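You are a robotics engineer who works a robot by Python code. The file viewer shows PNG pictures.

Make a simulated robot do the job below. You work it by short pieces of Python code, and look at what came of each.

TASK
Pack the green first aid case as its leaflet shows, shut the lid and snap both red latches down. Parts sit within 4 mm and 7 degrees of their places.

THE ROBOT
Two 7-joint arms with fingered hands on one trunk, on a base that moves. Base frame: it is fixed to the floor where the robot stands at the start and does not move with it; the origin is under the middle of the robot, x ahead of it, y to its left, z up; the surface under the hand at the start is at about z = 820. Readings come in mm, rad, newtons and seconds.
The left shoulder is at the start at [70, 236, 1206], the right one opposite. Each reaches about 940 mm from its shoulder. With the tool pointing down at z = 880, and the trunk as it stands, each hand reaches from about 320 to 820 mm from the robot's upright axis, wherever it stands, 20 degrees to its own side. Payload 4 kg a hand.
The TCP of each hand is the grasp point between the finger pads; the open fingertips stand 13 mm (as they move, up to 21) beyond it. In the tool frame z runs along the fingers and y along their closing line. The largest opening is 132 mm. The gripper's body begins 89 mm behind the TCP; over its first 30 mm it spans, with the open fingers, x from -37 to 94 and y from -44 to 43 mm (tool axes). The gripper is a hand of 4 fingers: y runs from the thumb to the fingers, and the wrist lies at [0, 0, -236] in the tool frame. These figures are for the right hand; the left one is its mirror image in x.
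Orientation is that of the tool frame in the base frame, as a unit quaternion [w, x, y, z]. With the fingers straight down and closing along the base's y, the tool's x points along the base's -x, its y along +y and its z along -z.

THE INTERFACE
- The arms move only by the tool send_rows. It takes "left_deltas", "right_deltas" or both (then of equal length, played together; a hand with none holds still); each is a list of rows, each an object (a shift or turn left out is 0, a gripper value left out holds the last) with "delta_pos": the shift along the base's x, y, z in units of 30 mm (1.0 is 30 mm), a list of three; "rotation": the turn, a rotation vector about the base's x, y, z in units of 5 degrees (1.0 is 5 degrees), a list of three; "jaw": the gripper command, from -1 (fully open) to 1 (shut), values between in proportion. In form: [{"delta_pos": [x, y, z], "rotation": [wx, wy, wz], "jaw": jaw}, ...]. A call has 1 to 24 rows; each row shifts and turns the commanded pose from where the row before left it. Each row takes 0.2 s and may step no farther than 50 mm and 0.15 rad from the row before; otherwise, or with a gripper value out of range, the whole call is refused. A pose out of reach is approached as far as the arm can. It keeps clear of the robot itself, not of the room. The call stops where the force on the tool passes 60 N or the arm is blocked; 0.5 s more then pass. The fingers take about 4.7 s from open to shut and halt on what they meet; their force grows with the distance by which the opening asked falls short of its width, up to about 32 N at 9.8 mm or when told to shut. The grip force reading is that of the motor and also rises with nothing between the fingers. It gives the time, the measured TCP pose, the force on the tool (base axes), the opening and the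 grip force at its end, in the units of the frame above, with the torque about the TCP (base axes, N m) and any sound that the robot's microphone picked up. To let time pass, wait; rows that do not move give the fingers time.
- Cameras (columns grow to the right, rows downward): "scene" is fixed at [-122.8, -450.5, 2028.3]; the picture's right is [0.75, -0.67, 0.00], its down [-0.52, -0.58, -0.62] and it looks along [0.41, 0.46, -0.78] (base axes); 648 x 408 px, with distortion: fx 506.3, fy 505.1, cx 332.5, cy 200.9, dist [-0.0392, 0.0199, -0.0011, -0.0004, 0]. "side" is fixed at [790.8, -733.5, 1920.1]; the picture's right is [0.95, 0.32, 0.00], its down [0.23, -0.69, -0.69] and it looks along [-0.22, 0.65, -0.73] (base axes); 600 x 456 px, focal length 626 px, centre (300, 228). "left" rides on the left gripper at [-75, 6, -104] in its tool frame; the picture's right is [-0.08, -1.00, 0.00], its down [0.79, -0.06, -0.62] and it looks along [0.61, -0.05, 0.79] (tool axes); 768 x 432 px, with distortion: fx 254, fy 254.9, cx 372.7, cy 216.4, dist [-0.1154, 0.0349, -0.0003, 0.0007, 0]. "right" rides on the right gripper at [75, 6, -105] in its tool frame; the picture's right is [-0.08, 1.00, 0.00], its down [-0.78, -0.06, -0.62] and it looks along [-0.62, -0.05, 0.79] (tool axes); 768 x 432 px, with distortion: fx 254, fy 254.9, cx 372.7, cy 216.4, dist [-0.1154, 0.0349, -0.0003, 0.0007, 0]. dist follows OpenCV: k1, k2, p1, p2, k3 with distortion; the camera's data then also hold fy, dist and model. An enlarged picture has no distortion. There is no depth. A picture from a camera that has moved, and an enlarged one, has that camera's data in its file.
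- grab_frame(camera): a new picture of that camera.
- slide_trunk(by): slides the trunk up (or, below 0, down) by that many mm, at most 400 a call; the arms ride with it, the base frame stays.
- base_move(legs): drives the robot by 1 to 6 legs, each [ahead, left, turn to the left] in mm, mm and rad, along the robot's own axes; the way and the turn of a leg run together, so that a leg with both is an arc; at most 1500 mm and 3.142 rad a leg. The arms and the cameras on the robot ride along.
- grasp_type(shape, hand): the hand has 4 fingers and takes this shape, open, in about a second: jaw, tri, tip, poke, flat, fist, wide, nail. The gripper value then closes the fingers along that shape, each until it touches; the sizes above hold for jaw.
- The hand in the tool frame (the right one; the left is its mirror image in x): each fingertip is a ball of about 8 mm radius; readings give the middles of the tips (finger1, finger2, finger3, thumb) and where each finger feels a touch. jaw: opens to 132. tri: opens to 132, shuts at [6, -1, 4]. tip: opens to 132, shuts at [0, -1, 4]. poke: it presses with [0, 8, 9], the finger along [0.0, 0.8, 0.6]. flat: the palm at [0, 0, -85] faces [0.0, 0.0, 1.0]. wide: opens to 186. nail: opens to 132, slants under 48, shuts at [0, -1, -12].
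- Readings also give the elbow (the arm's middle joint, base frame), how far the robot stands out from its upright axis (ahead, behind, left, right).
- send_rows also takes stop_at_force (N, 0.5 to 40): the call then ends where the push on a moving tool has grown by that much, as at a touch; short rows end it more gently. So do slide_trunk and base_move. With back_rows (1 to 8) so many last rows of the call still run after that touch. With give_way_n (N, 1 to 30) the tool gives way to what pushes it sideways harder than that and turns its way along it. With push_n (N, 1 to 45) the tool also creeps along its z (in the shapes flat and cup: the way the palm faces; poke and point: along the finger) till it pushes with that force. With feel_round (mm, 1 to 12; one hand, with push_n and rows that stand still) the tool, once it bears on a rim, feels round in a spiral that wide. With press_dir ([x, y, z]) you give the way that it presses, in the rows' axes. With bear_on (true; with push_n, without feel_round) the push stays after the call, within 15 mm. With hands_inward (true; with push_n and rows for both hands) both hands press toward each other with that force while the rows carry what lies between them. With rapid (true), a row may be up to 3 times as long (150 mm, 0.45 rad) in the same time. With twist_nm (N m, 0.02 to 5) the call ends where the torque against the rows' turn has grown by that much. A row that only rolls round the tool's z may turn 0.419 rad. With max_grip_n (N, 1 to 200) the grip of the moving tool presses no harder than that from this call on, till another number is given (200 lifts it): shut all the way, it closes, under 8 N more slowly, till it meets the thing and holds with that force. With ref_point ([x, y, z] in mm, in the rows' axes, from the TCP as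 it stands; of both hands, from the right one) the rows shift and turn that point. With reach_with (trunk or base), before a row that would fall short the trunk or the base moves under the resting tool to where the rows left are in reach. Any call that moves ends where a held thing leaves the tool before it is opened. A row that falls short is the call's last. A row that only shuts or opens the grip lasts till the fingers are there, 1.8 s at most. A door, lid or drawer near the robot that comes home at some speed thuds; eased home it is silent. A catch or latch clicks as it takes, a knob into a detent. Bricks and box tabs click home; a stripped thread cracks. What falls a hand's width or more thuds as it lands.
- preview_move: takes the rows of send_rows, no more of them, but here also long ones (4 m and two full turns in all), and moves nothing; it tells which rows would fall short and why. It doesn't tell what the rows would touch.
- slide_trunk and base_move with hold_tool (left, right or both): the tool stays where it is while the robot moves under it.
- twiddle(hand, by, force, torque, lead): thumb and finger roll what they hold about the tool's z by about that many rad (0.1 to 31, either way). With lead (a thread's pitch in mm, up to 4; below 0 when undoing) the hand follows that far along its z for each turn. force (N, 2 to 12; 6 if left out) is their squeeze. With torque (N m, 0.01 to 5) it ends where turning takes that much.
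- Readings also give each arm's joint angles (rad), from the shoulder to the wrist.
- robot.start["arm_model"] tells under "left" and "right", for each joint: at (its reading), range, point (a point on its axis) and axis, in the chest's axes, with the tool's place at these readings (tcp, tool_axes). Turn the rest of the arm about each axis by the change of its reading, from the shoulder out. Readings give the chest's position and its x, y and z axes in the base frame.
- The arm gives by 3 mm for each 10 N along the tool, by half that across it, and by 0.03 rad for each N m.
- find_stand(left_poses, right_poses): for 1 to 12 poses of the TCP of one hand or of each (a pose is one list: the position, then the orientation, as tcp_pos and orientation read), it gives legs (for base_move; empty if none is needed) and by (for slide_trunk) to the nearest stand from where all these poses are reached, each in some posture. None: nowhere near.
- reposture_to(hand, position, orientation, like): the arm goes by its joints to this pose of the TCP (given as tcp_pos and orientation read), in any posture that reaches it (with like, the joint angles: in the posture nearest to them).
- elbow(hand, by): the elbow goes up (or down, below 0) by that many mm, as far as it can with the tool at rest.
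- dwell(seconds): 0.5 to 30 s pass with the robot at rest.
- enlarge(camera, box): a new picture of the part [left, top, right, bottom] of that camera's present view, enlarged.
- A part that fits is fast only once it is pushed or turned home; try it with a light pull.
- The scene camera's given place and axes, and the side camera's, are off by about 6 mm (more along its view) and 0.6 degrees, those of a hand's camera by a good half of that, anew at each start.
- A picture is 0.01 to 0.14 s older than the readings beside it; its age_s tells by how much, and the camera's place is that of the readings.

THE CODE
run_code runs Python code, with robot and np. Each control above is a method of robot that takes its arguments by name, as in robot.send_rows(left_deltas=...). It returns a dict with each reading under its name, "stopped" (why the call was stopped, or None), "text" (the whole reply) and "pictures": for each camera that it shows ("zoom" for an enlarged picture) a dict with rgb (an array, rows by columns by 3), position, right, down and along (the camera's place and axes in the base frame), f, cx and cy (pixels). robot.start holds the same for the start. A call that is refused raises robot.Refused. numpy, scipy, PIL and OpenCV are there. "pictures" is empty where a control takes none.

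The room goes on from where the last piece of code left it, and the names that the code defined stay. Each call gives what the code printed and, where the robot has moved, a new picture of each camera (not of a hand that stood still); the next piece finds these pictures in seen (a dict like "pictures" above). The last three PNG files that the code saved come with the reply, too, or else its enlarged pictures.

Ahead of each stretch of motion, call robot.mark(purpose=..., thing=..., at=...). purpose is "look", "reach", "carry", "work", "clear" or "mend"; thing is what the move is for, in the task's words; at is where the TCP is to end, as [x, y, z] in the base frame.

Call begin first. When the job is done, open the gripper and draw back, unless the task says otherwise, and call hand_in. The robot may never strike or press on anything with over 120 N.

Request:
begin()

```text
The code runs in /workdir/runs/start0.
time: 0.0
left_tcp_pos: [372.2, 418.2, 1103.9]
left_orientation: [0.0, 0.001, 1.0, -0.001]
left_force: [-0.4, 0.7, 0.6]
left_moment: [-0.03, 0.02, 0.0]
left_opening: 131.8
left_finger_force: 0.0
left_shape: jaw
left_fingertips: [[-22.7, 74.4, 5.1], [0.1, 74.2, 4.8], [23.2, 74.1, 4.7], [0.1, -76.0, 3.9]]
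left_joint angles: [0.089, 2.34, 0.084, 2.15, -1.222, 0.723, -2.429]
left_elbow: [80.1, 482.5, 1451.5]
right_tcp_pos: [411.0, -0.7, 1106.6]
right_orientation: [-0.001, 0.0, 1.0, -0.001]
right_force: [-0.1, -0.3, 0.0]
right_moment: [0.01, -0.03, 0.02]
right_opening: 131.7
right_finger_force: 0.0
right_shape: jaw
right_fingertips: [[21.8, 73.8, 4.0], [0.1, 74.2, 3.9], [-22.9, 74.4, 4.9], [0.2, -74.7, 4.1]]
right_joint angles: [2.224, 0.243, -1.625, 1.892, -1.461, 0.632, 1.669]
right_elbow: [346.2, -289.2, 1415.5]
trunk travel left (down, up): [-685.0, 255.0]
robot x, y, heading: [-1.1, 2.3, 0.002]
stands out: [473.0, 288.0, 568.0, 343.0]
chest position: [3.7, 1.6, 1205.9]
chest axes: [[1.0, 0.0, -0.0026], [0.0, 1.0, -0.0014], [0.0026, 0.0014, 1.0]]
at 0 s; pictures: scene, right, left, side
```

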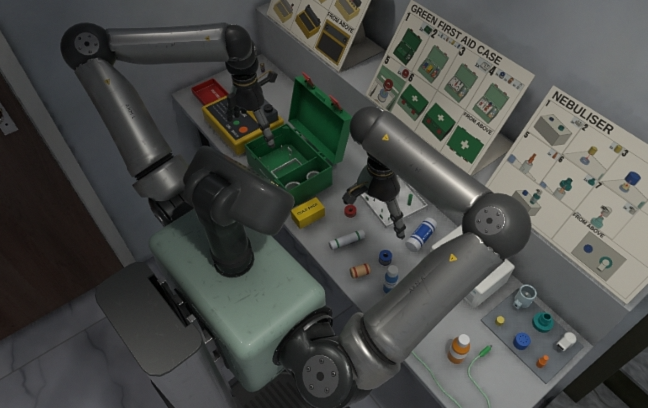

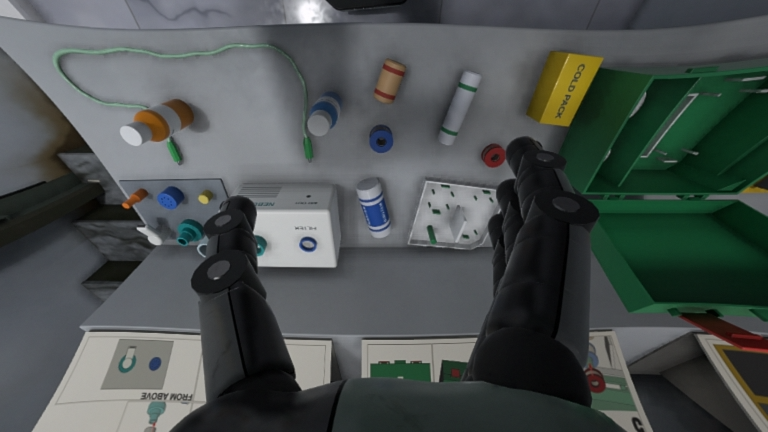

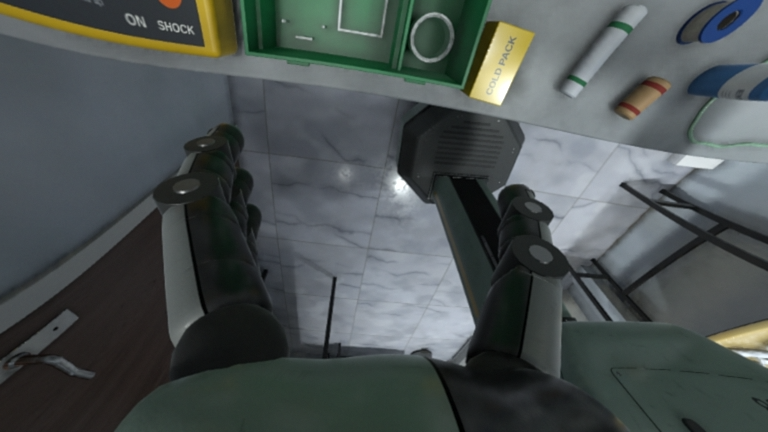

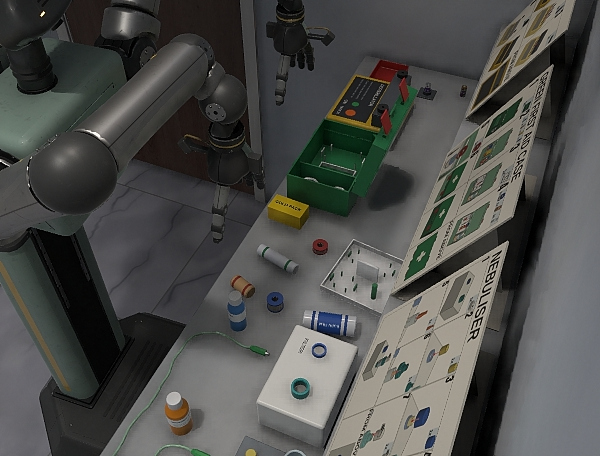

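```python
from PIL import Image
import cv2
def sv(p,name):
    Image.fromarray(p['rgb']).save(name)
r=robot.enlarge(camera='scene',box=[360,0,540,180])
print(r['text'])
p=r['pictures']['zoom']; print(p['rgb'].shape, {k:v for k,v in p.items() if k!='rgb'})
sv(p,'leaf.png')
print(robot.start.keys())
print(robot.start['arm_model'])
```

```text
2.25 times; it has an f, cx and cy of its own
(411, 648, 3) {'position': array([-122.8, -450.5, 2028.3]), 'right': array([ 0.7458, -0.6662,  0.    ]), 'down': array([-0.5223, -0.5847, -0.6208]), 'along': array([ 0.4136,  0.463 , -0.7839]), 'f': 1140.2, 'cx': 56.7, 'cy': 457.7, 'age_s': 0.068}
dict_keys(['stopped', 'text', 'time', 'left_tcp_pos', 'left_orientation', 'left_force', 'left_moment', 'left_opening', 'left_finger_force', 'left_shape', 'left_fingertips', 'left_joint angles', 'left_elbow', 'right_tcp_pos', 'right_orientation', 'right_force', 'right_moment', 'right_opening', 'right_finger_force', 'right_shape', 'right_fingertips', 'right_joint angles', 'right_elbow', 'trunk travel left (down, up)', 'robot x, y, heading', 'stands out', 'chest position', 'chest axes', 'pictures', 'arm_model'])
{'left': {'at': [0.08954, 2.34118, 0.08343, 2.15059, -1.22103, 0.72239, -2.43037], 'range': [[-1.15192, 2.96706], [-0.40143, 2.56563], [-2.56563, 2.56563], [0.03491, 2.51327], [-1.46608, 1.46608], [-2.00713, 2.00713], [-3.00197, 3.00197]], 'point': [[66.9, 160.6, 0.7], [66.9, 233.8, 0.8], [60.2, 308.5, 73.2], [75.6, 480.9, 246.8], [332.0, 375.1, 196.4], [366.1, 414.5, 137.7], [366.4, 414.5, 82.7]], 'axis': [[0.0, -1.0, -0.0014], [0.9958, -0.0001, 0.092], [0.0641, -0.7166, -0.6945], [0.1488, 0.695, -0.7034], [-0.487, -0.5676, -0.6638], [-0.7575, 0.6528, -0.0025], [-0.0042, -0.0011, 1.0]], 'slides': [False, False, False, False, False, False,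 False], 'tcp': [367.1, 414.7, -98.6], 'tool_axes': [[-1.0, 0.0, -0.0042], [0.0, 1.0, 0.0011], [0.0042, 0.0011, -1.0]]}, 'right': {'at': [2.22407, 0.24208, -1.62508, 1.89124, -1.46014, 0.63216, 1.66784], 'range': [[-1.15192, 2.96706], [-0.40143, 2.56563], [-2.56563, 2.56563], [0.03491, 2.51327], [-1.46608, 1.46608], [-2.00713, 2.00713], [-3.00197, 3.00197]], 'point': [[66.9, -164.0, 0.2], [66.9, -237.2, 0.1], [147.1, -262.3, 61.8], [341.2, -290.3, 208.9], [357.6, -8.9, 203.1], [404.0, -4.3, 140.0], [404.2, -4.2, 85.0]], 'axis': [[0.0, -1.0, -0.0014], [0.6098, 0.0011, -0.7925], [0.7694, -0.2405, 0.5917], [-0.5986, 0.0515, 0.7994], [0.8004, 0.0771, 0.5944], [-0.097, 0.9953, 0.0015], [0.0043, 0.0019, -1.0]], 'slides': [False, False, False, False, False, False, False], 'tcp': [405.0, -3.9, -96.4], 'tool_axes': [[-1.0, 0.0, -0.0043], [0.0, 1.0, 0.0019], [0.0043, 0.0019, -1.0]]}}
at 0 s; pictures: leaf.png
```

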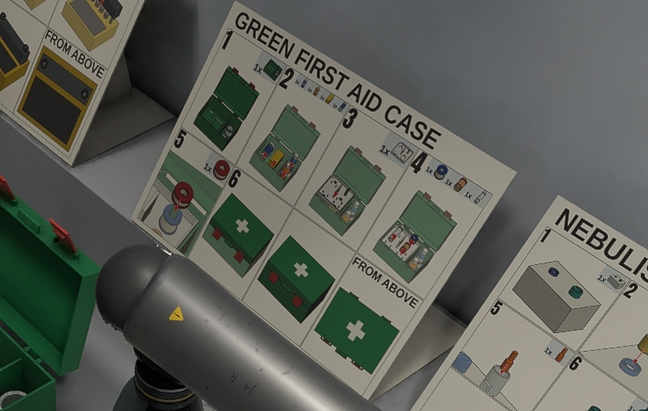

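```python
Z={}
def zoom(cam,box,name=None,scale=1):
    r=robot.enlarge(camera=cam,box=box)
    p=r['pictures']['zoom']
    if name:
        im=p['rgb']
        if scale!=1: im=cv2.resize(im,None,fx=scale,fy=scale,interpolation=cv2.INTER_CUBIC)
        Image.fromarray(im).save(name)
        Z[name]=p
    return p
zoom('scene',[380,20,488,88],'a.png',2)
zoom('scene',[425,55,533,123],'b.png',2)
zoom('scene',[355,55,463,123],'c.png',2)
```

```text
at 0 s; pictures: a.png, b.png, c.png
```

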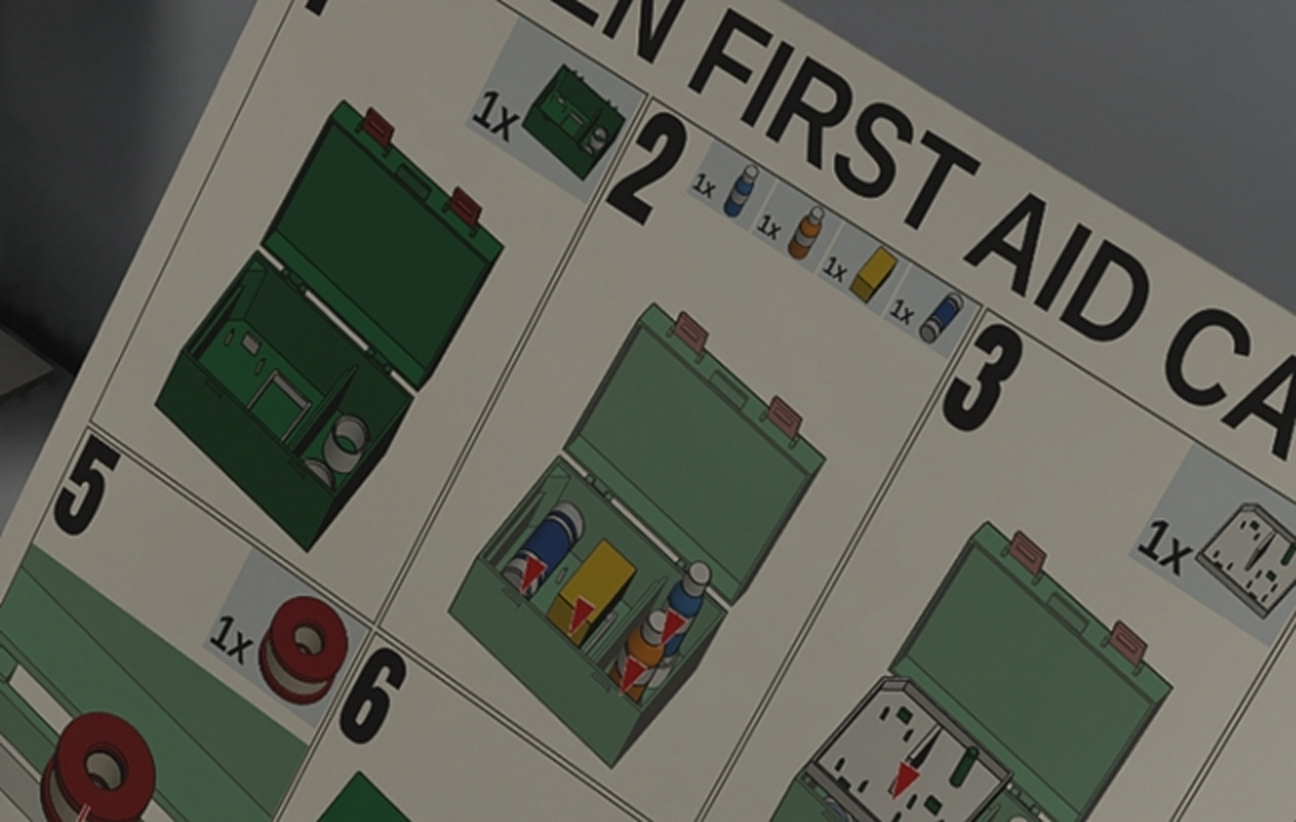

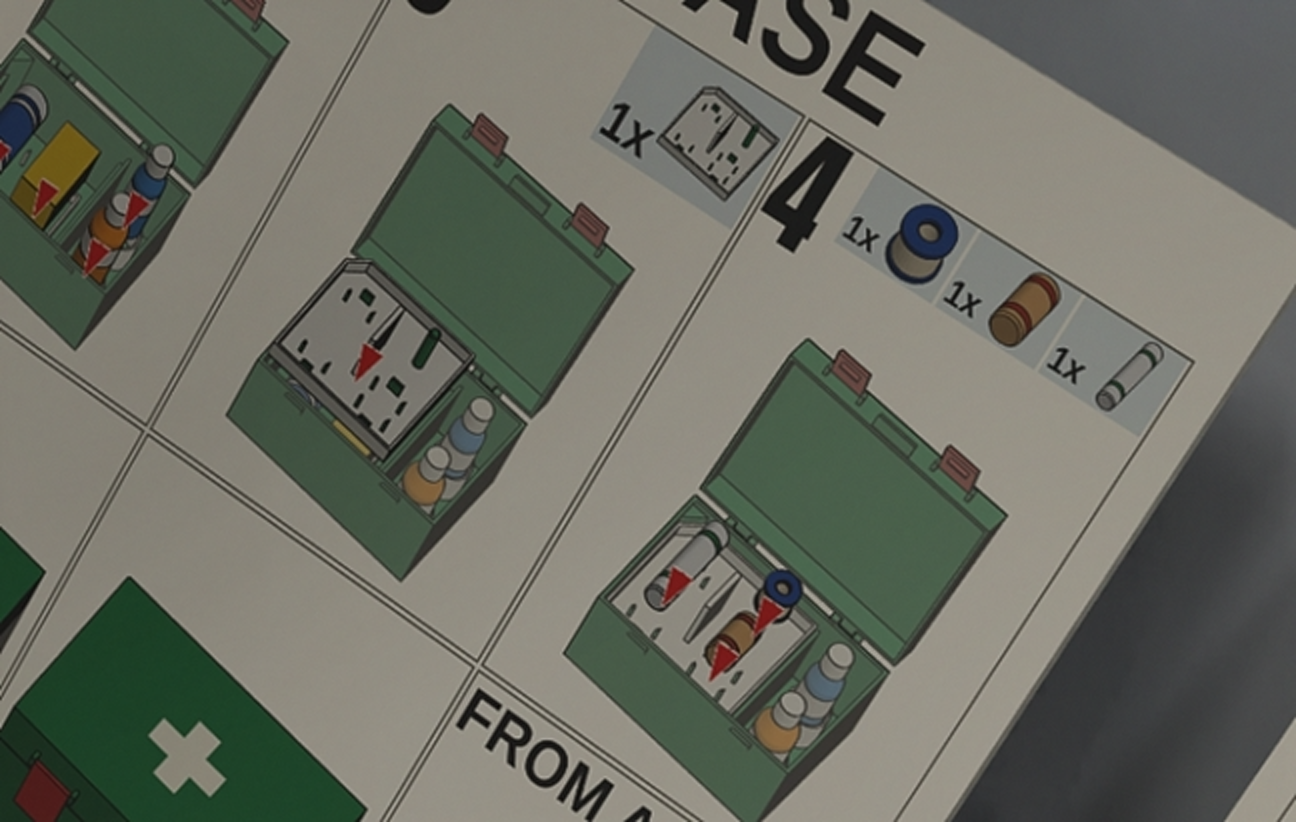

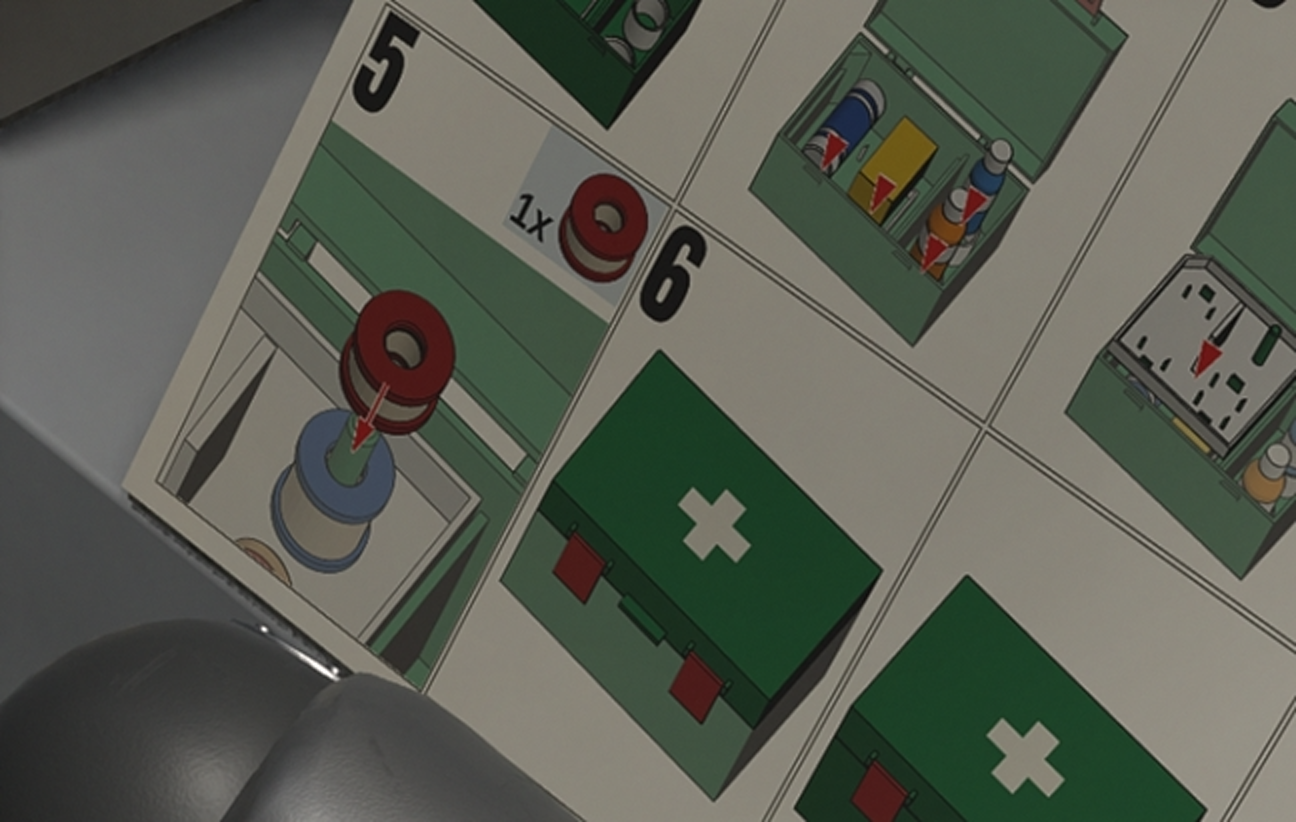

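```python
zoom('scene',[235,115,343,205],'a.png',2)
zoom('side',[275,110,395,225],'b.png',2)
zoom('side',[310,230,410,320],'c.png',2)
```

```text
at 0 s; pictures: a.png, b.png, c.png
```

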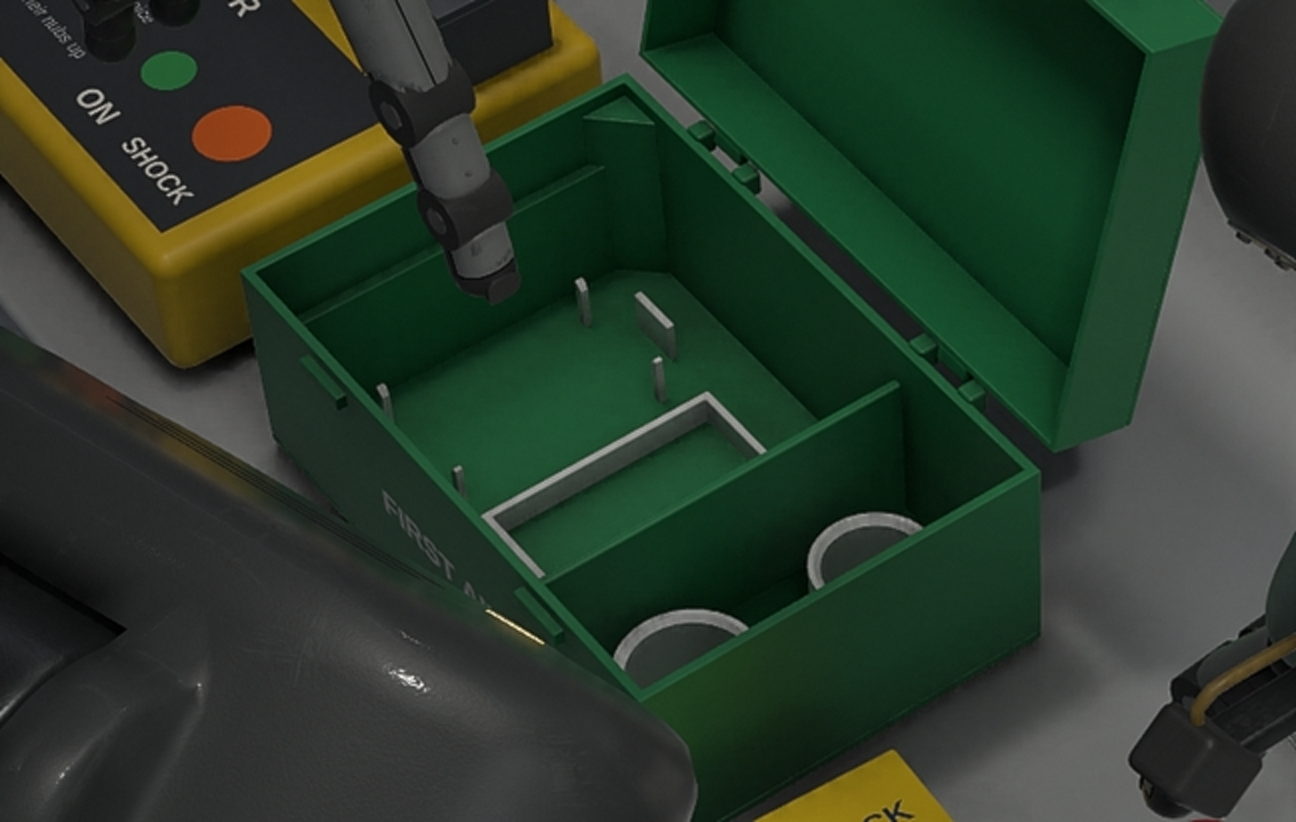

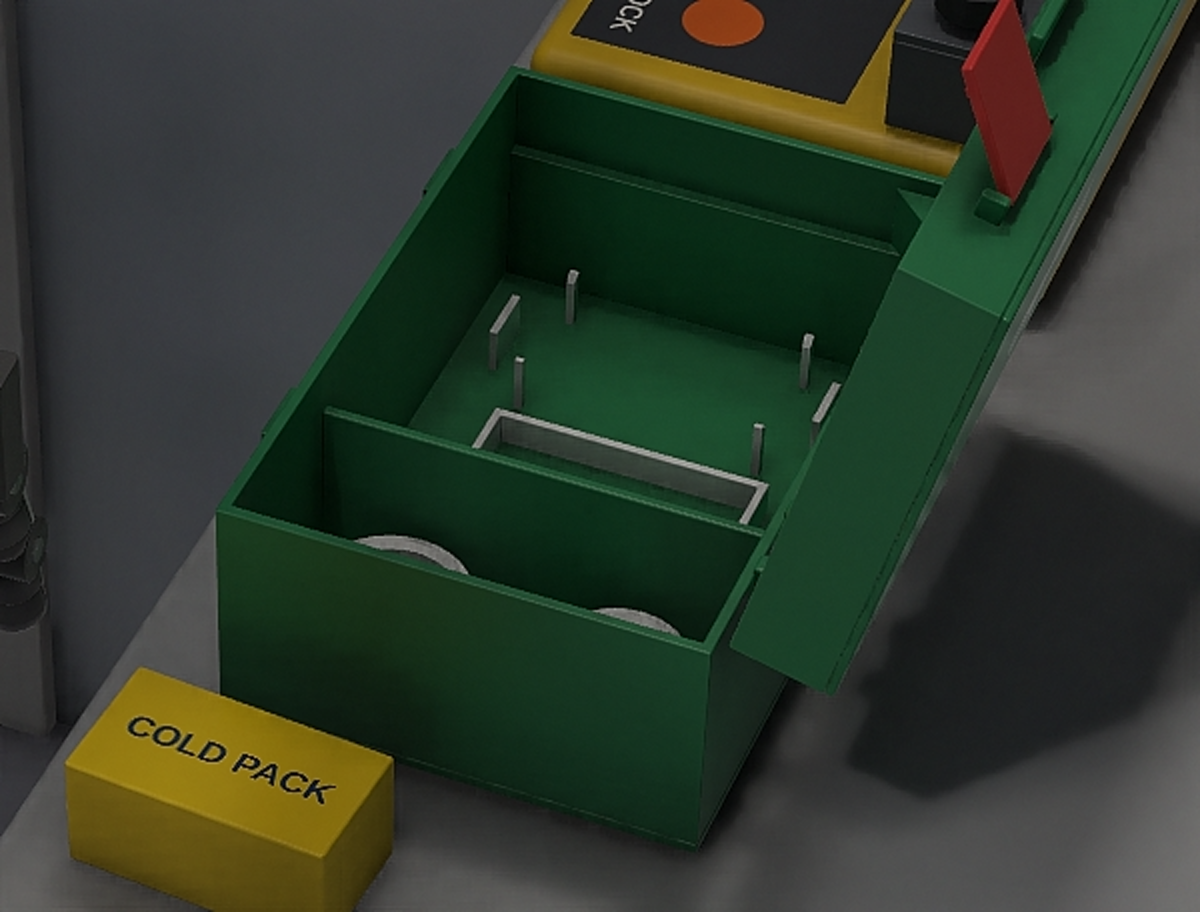

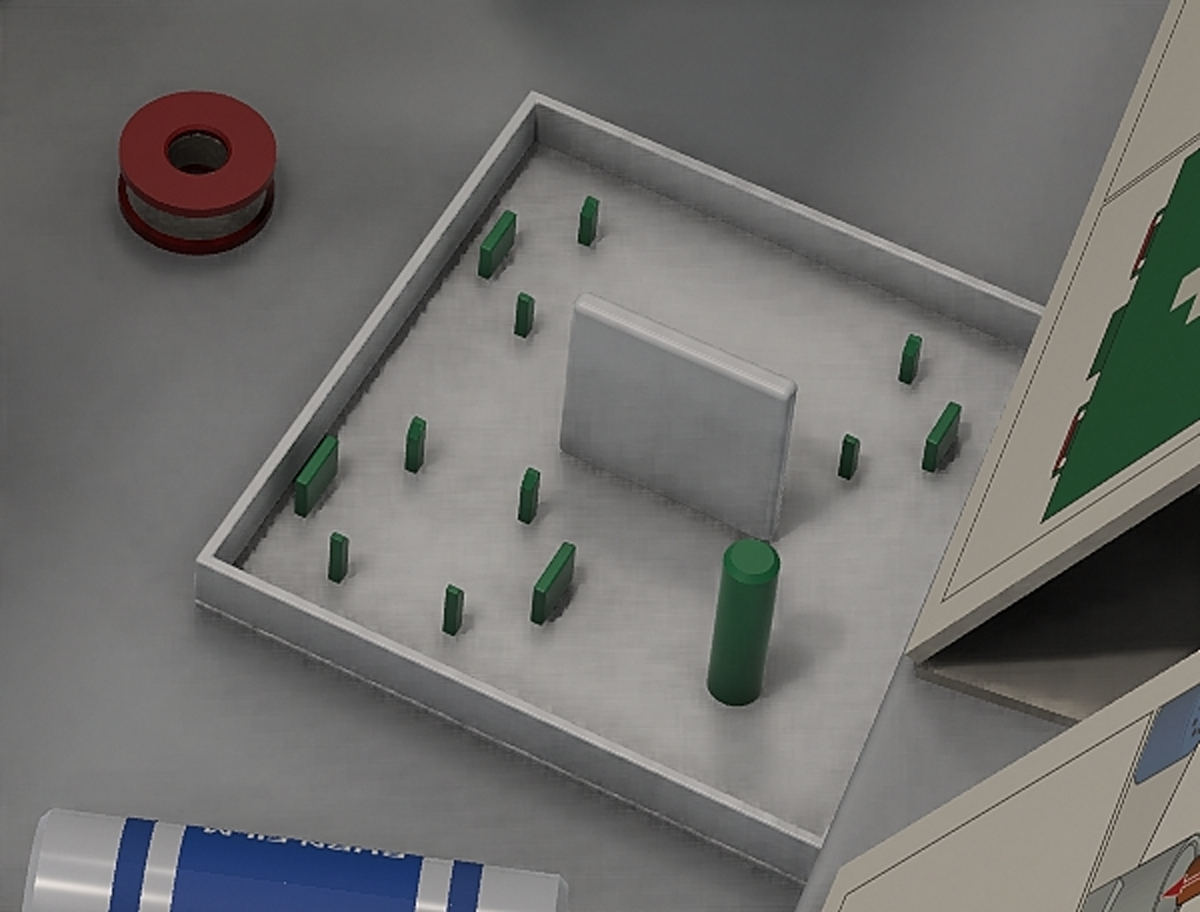

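```python
Z['case_scene']=Z['a.png'];Z['case_side']=Z['b.png'];Z['tray_side']=Z['c.png']
Z['parts_side']=zoom('side',[215,232,365,346],'a.png',2)
Z['parts_scene']=zoom('scene',[320,205,450,300],'b.png',2)
Z['parts_right']=zoom('right',[290,40,620,260],'c.png',2)
```

```text
at 0 s; pictures: a.png, b.png, c.png
```

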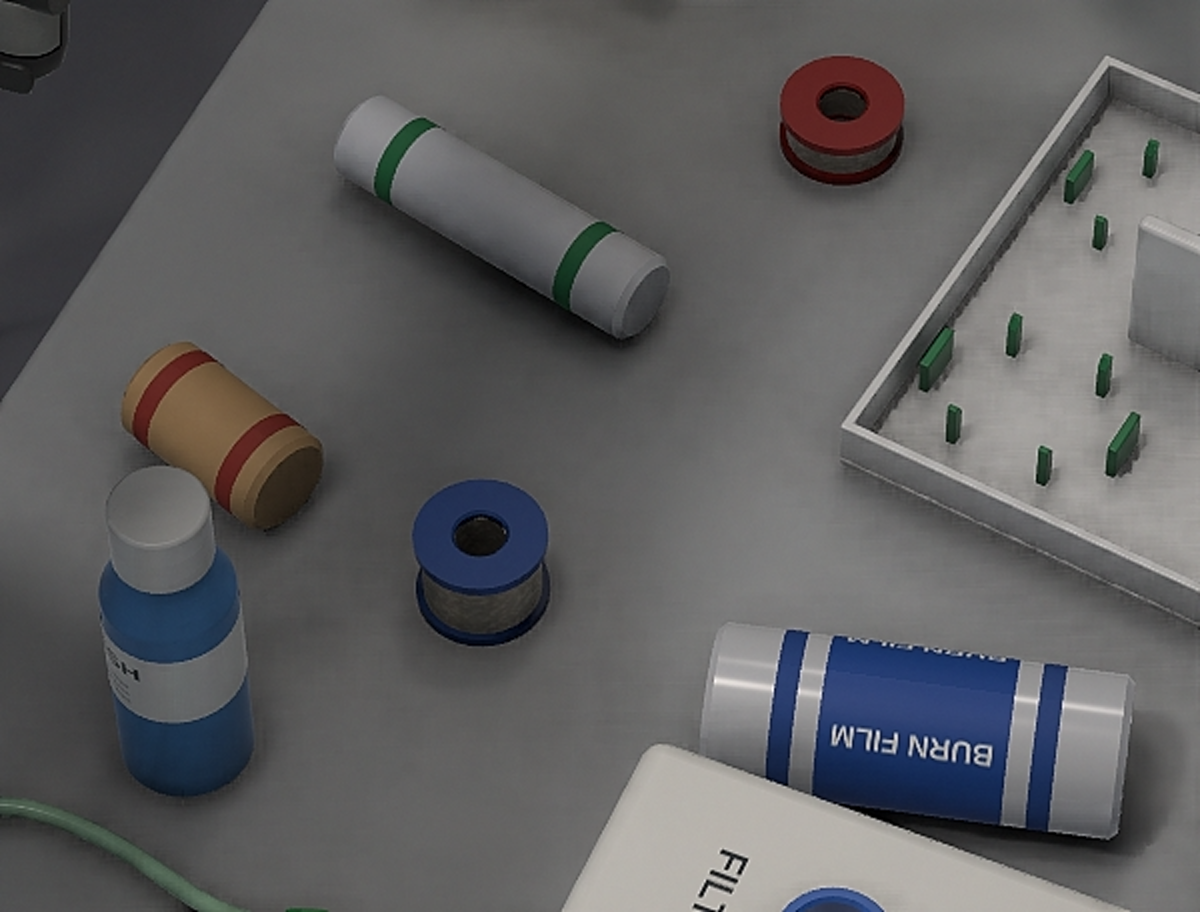

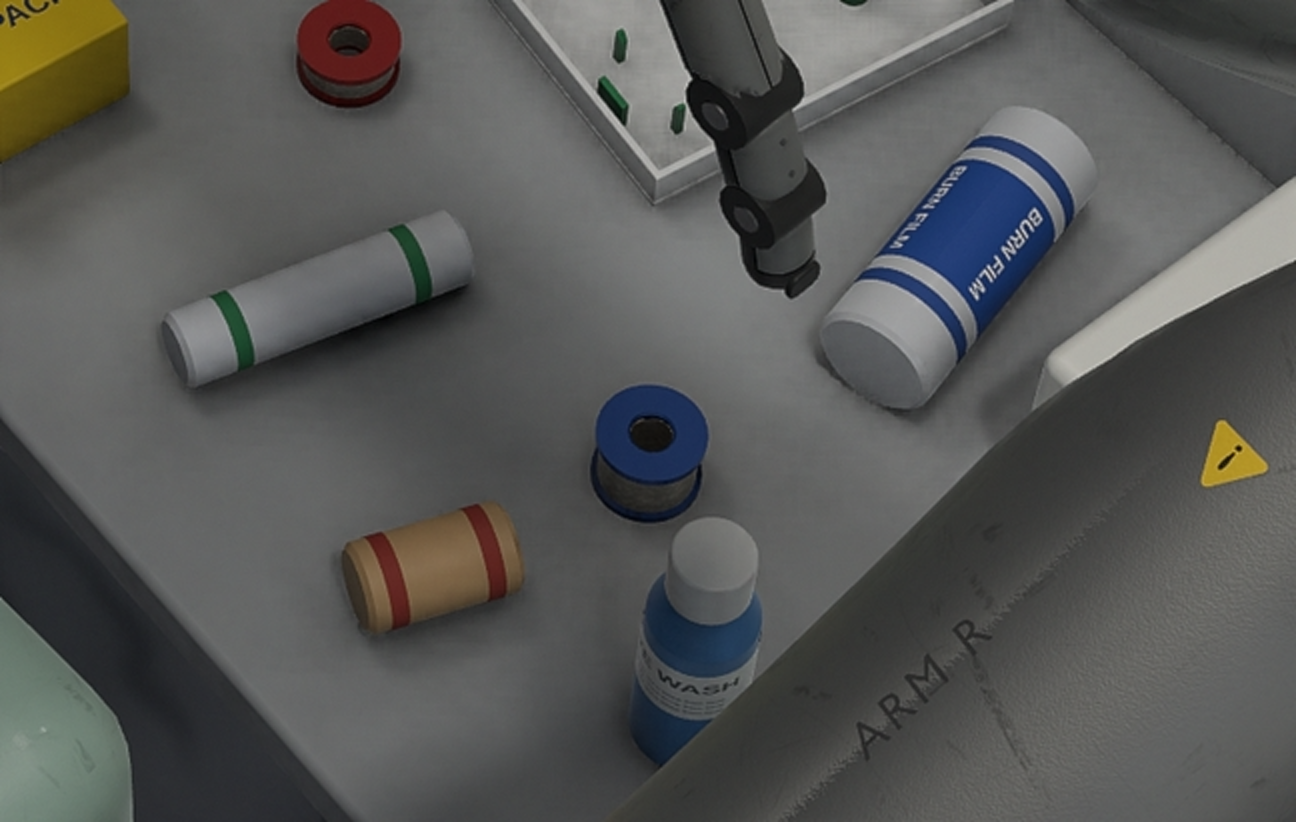

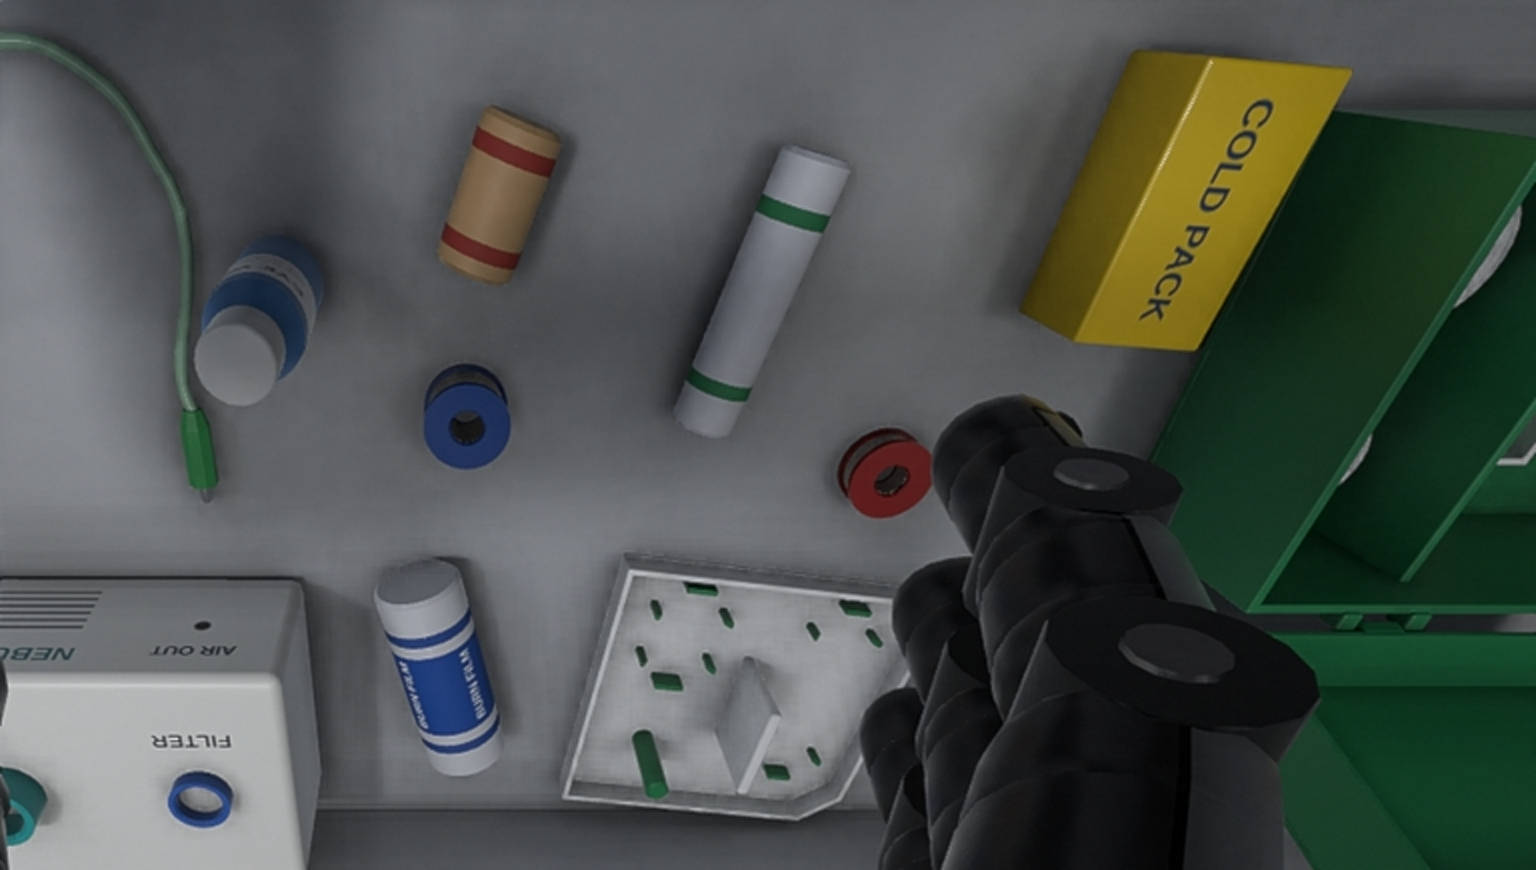

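```python
Z['or_side']=zoom('side',[130,360,250,452],'a.png',2)
Z['lid_scene']=zoom('scene',[270,65,380,175],'b.png',2)
Z['case_left']=zoom('left',[220,0,550,130],'c.png',2)
```

```text
at 0 s; pictures: a.png, b.png, c.png
```

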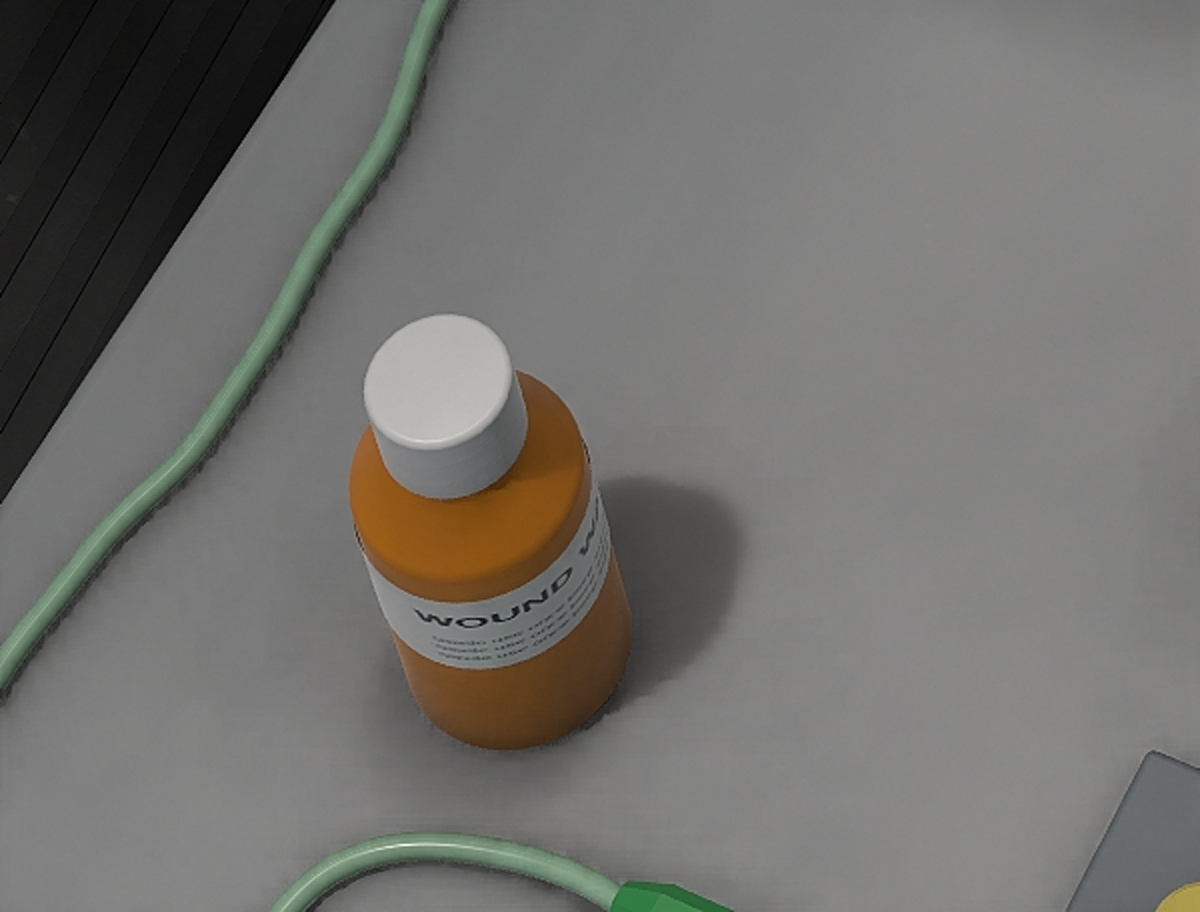

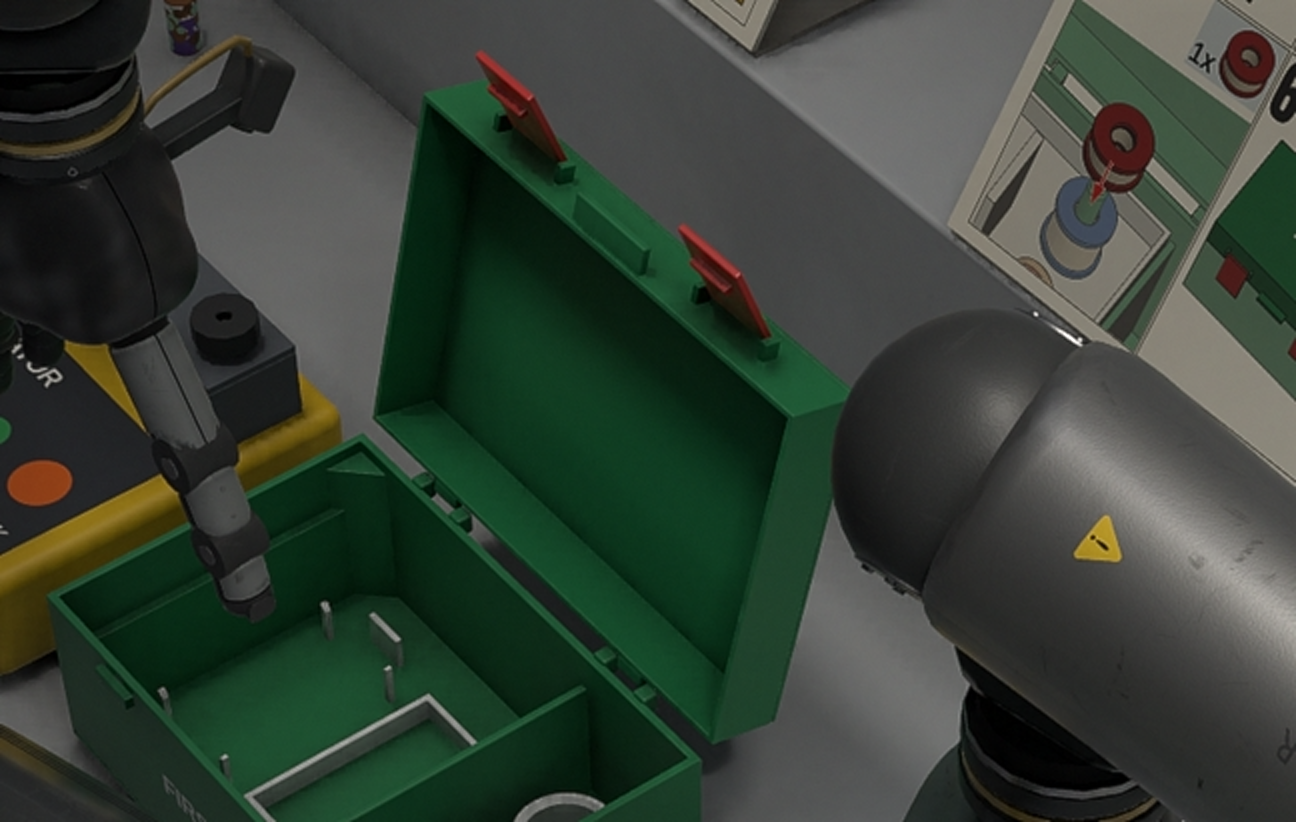

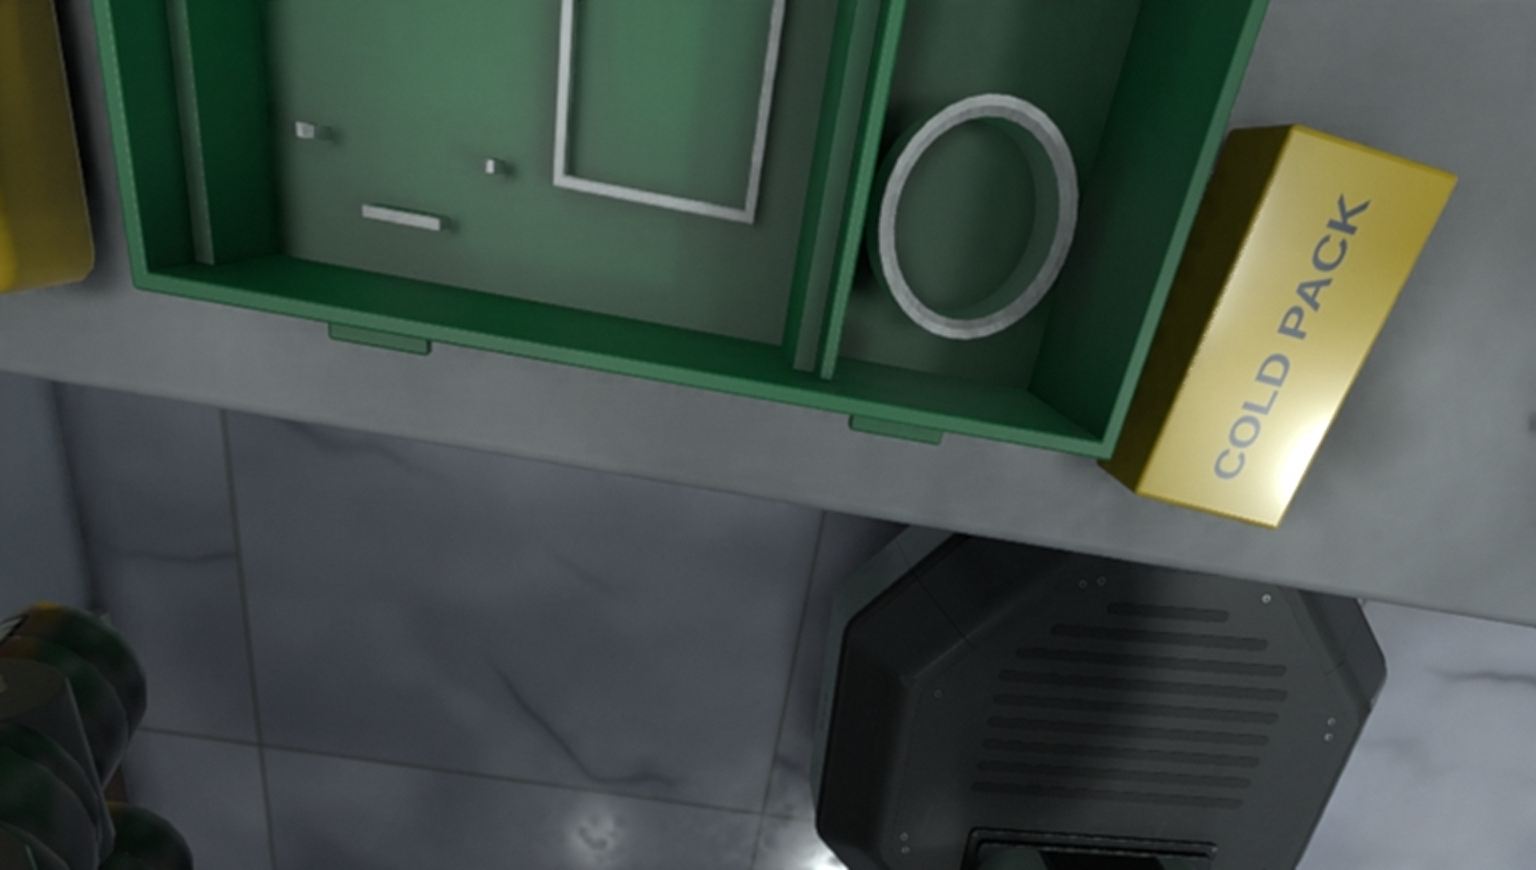

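```python
from scipy.spatial.transform import Rotation as R
from scipy.optimize import least_squares
np.set_printoptions(precision=2,suppress=True,linewidth=150)
CAM={'case_scene':'scene','case_side':'side','tray_side':'side','parts_side':'side','parts_scene':'scene','parts_right':'right','or_side':'side','lid_scene':'scene','case_left':'left'}
CORR={c:np.zeros(6) for c in ['scene','side','left','right']}
def campose(name,corr=None):
    p=Z[name]; c=(corr or CORR)[CAM[name]]
    M=np.array([p['right'],p['down'],p['along']],float).T
    U,_,Vt=np.linalg.svd(M); M=U@Vt
    return np.array(p['position'],float)+M@c[:3], M@R.from_rotvec(c[3:]).as_matrix()
def ray(name,uv,corr=None,s=2):
    p=Z[name]; o,M=campose(name,corr)
    u=(uv[0]+.5)/s-.5; v=(uv[1]+.5)/s-.5
    d=M@np.array([(u-p['cx'])/p['f'],(v-p['cy'])/p['f'],1]); return o,d/np.linalg.norm(d)
def proj(name,X,corr=None,s=2):
    p=Z[name]; o,M=campose(name,corr)
    q=(np.asarray(X,float)-o)@M
    u=q[...,0]/q[...,2]*p['f']+p['cx']; v=q[...,1]/q[...,2]*p['f']+p['cy']
    return np.stack([(u+.5)*s-.5,(v+.5)*s-.5],-1)
def onz(name,uv,z):
    o,d=ray(name,uv); return o+d*(z-o[2])/d[2]
def tri(obs):
    A=np.zeros((3,3));b=np.zeros(3);rs=[]
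    for n,uv in obs.items():
        o,d=ray(n,uv); P=np.eye(3)-np.outer(d,d); A+=P;b+=P@o;rs.append((o,P))
    X=np.linalg.solve(A,b); return X,[round(float(np.linalg.norm(P@(X-o))),1) for o,P in rs]
OBS={
'cFL':{'case_scene':(243,271),'case_side':(513,66),'case_left':(136,287)},
'cFR':{'case_scene':(643,702),'case_side':(217,511),'case_left':(1112,459)},
'cBR':{'case_scene':(1041,472),'case_side':(711,654),'parts_right':(1248,611)},
'cBRb':{'case_scene':(1040,636),'case_side':(697,850)},
'pFL':{'case_scene':(382,386),'case_side':(573,273),'case_left':(304,129)},
'pFR':{'case_scene':(457,468),'case_side':(519,359),'case_left':(490,165)},
'pBL':{'case_scene':(581,281),'case_side':(808,337)},
'pBR':{'case_scene':(657,360),'case_side':(758,426)},
'fFL':{'case_scene':(482,516),'case_side':(497,409),'case_left':(554,184)},
'fBL':{'case_scene':(708,392),'case_side':(768,485)},
'kFL':{'case_side':(141,667),'case_left':(1137,492),'parts_right':(1352,69)},
'kFR':{'case_side':(66,762),'case_left':(1277,527),'parts_right':(1212,59)},
'kBR':{'case_side':(325,857),'case_left':(1457,177),'parts_right':(1076,341)},
'kBL':{'case_side':(393,757),'case_left':(1295,125),'parts_right':(1196,350),'case_scene':(893,750)},
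'red':{'parts_side':(842,103),'parts_scene':(349,40),'parts_right':(891,479)},
'blue':{'parts_side':(481,535),'parts_scene':(652,432),'parts_right':(467,427)},
'eye':{'parts_side':(158,506),'parts_scene':(714,555),'parts_right':(236,365)},
'tFR':{'parts_side':(842,426),'parts_scene':(656,180),'parts_right':(628,570)},
'lidR0':{'case_scene':(1056,451),'case_side':(732,646)},
'lidR1':{'case_scene':(1148,52),'case_side':(900,267)},
'lidR0t':{'case_scene':(1131,424),'case_side':(833,694)},
}
for k,o in OBS.items(): print(k,*tri(o))
for n in CAM: print(n,Z[n]['rgb'].shape,Z[n]['f'],Z[n]['cx'],Z[n]['cy'],Z[n]['position'])
```

```text
cFL [418.81 560.32 909.7 ] [5.8, 9.5, 5.8]
cFR [400.45 321.84 911.11] [5.8, 6.1, 2.3]
cBR [559.86 317.63 901.07] [3.1, 5.5, 2.6]
cBRb [560.07 317.66 819.59] [4.5, 4.5]
pFL [450.2  533.67 851.44] [6.0, 8.6, 5.2]
pFR [446.27 485.52 851.74] [6.1, 7.9, 4.3]
pBL [535.93 539.5  842.15] [4.9, 4.9]
pBR [531.74 490.53 842.  ] [4.8, 4.8]
fFL [443.66 469.79 842.23] [6.1, 7.9, 4.1]
fBL [540.33 473.21 833.09] [4.8, 4.8]
kFL [383.96 294.85 864.75] [6.7, 2.3, 7.1]
kFR [377.37 249.39 864.75] [5.7, 2.4, 6.6]
kBR [462.64 237.64 863.48] [6.1, 1.8, 6.1]
kBL [468.39 283.12 862.62] [7.4, 2.9, 4.6, 3.2]
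red [526.47 197.58 831.74] [6.0, 1.4, 4.7]
blue [482.86   9.52 846.37] [5.4, 1.2, 4.6]
eye [426.08 -61.92 925.23] [5.3, 2.0, 3.9]
tFR [561.54  82.34 835.49] [5.5, 0.9, 4.7]
lidR0 [566.33 316.39 909.57] [4.0, 4.0]
lidR1 [ 604.29  316.53 1062.26] [3.6, 3.6]
lidR0t [598.17 314.37 901.41] [4.1, 4.1]
case_scene (411, 648, 3) 2299.5 521.7 391.7 [-122.8 -450.5 2028.3]
case_side (456, 600, 3) 2483.9 161.2 467.9 [ 790.8 -733.5 1920.1]
tray_side (456, 600, 3) 3173.9 -4.0 -10.1 [ 790.8 -733.5 1920.1]
parts_side (456, 600, 3) 2505.7 340.0 -16.0 [ 790.8 -733.5 1920.1]
parts_scene (411, 648, 3) 2173.7 97.4 -17.8 [-122.8 -450.5 2028.3]
parts_right (435, 768, 3) 457.9 217.8 349.3 [ 334.5    5.4 1212. ]
or_side (456, 600, 3) 3104.9 845.2 -654.3 [ 790.8 -733.5 1920.1]
lid_scene (411, 648, 3) 1881.4 351.8 507.2 [-122.8 -450.5 2028.3]
case_left (435, 768, 3) 536.7 355.7 508.6 [ 448.8  423.8 1208. ]
at 0 s; pictures: none, as the robot has not moved
```

```python
def zz(cam,box,name,file=None,s=2,marks=None):
    r=robot.enlarge(camera=cam,box=[float(b) for b in box]); p=r['pictures']['zoom']; Z[name]=p; CAM[name]=cam
    if file: show(name,file,s,marks)
    return p
def show(name,file,s=2,marks=None,lines=None,gain=1.0):
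    im=cv2.resize(Z[name]['rgb'],None,fx=s,fy=s,interpolation=cv2.INTER_CUBIC)
    if gain!=1: im=(255*(im/255.)**(1/gain)).astype(np.uint8)
    im=np.ascontiguousarray(im)
    if marks is not None:
        for X in marks:
            u=proj(name,X,s=s); 
            if np.all(np.abs(u)<5000): cv2.drawMarker(im,(int(round(u[0])),int(round(u[1]))),(255,0,255),cv2.MARKER_CROSS,10,1)
    if lines is not None:
        for L in lines:
            u=proj(name,np.array(L),s=s)
            cv2.polylines(im,[np.round(np.clip(u,-9000,9000)*16).astype(np.int32)],False,(255,255,0),1,cv2.LINE_AA,4)
    Image.fromarray(im).save(file)
def Q(q): return R.from_quat([q[1],q[2],q[3],q[0]])
S=robot.start
def tips(S,h): return np.array(S[h+'_tcp_pos'])+Q(S[h+'_orientation']).apply(np.array(S[h+'_fingertips']))
print(tips(S,'left'),tips(S,'right'))
zz('side',[165,115,285,250],'rh_side'); show('rh_side','a.png',2,tips(S,'right'),gain=1.6)
zz('side',[245,0,345,112],'lh_side'); show('lh_side','b.png',2,tips(S,'left'),gain=1.6)
zz('scene',[330,155,430,245],'rh_scene'); show('rh_scene','c.png',2,tips(S,'right'),gain=1.6)
```

```text
[[ 395.05  492.54 1098.65]
 [ 372.25  492.39 1098.95]
 [ 349.15  492.34 1099.05]
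 [ 371.95  342.19 1100.15]] [[ 389.19   73.09 1102.5 ]
 [ 410.89   73.49 1102.55]
 [ 433.89   73.69 1101.51]
 [ 410.79  -75.41 1102.65]]
at 0 s; pictures: a.png, b.png, c.png
```

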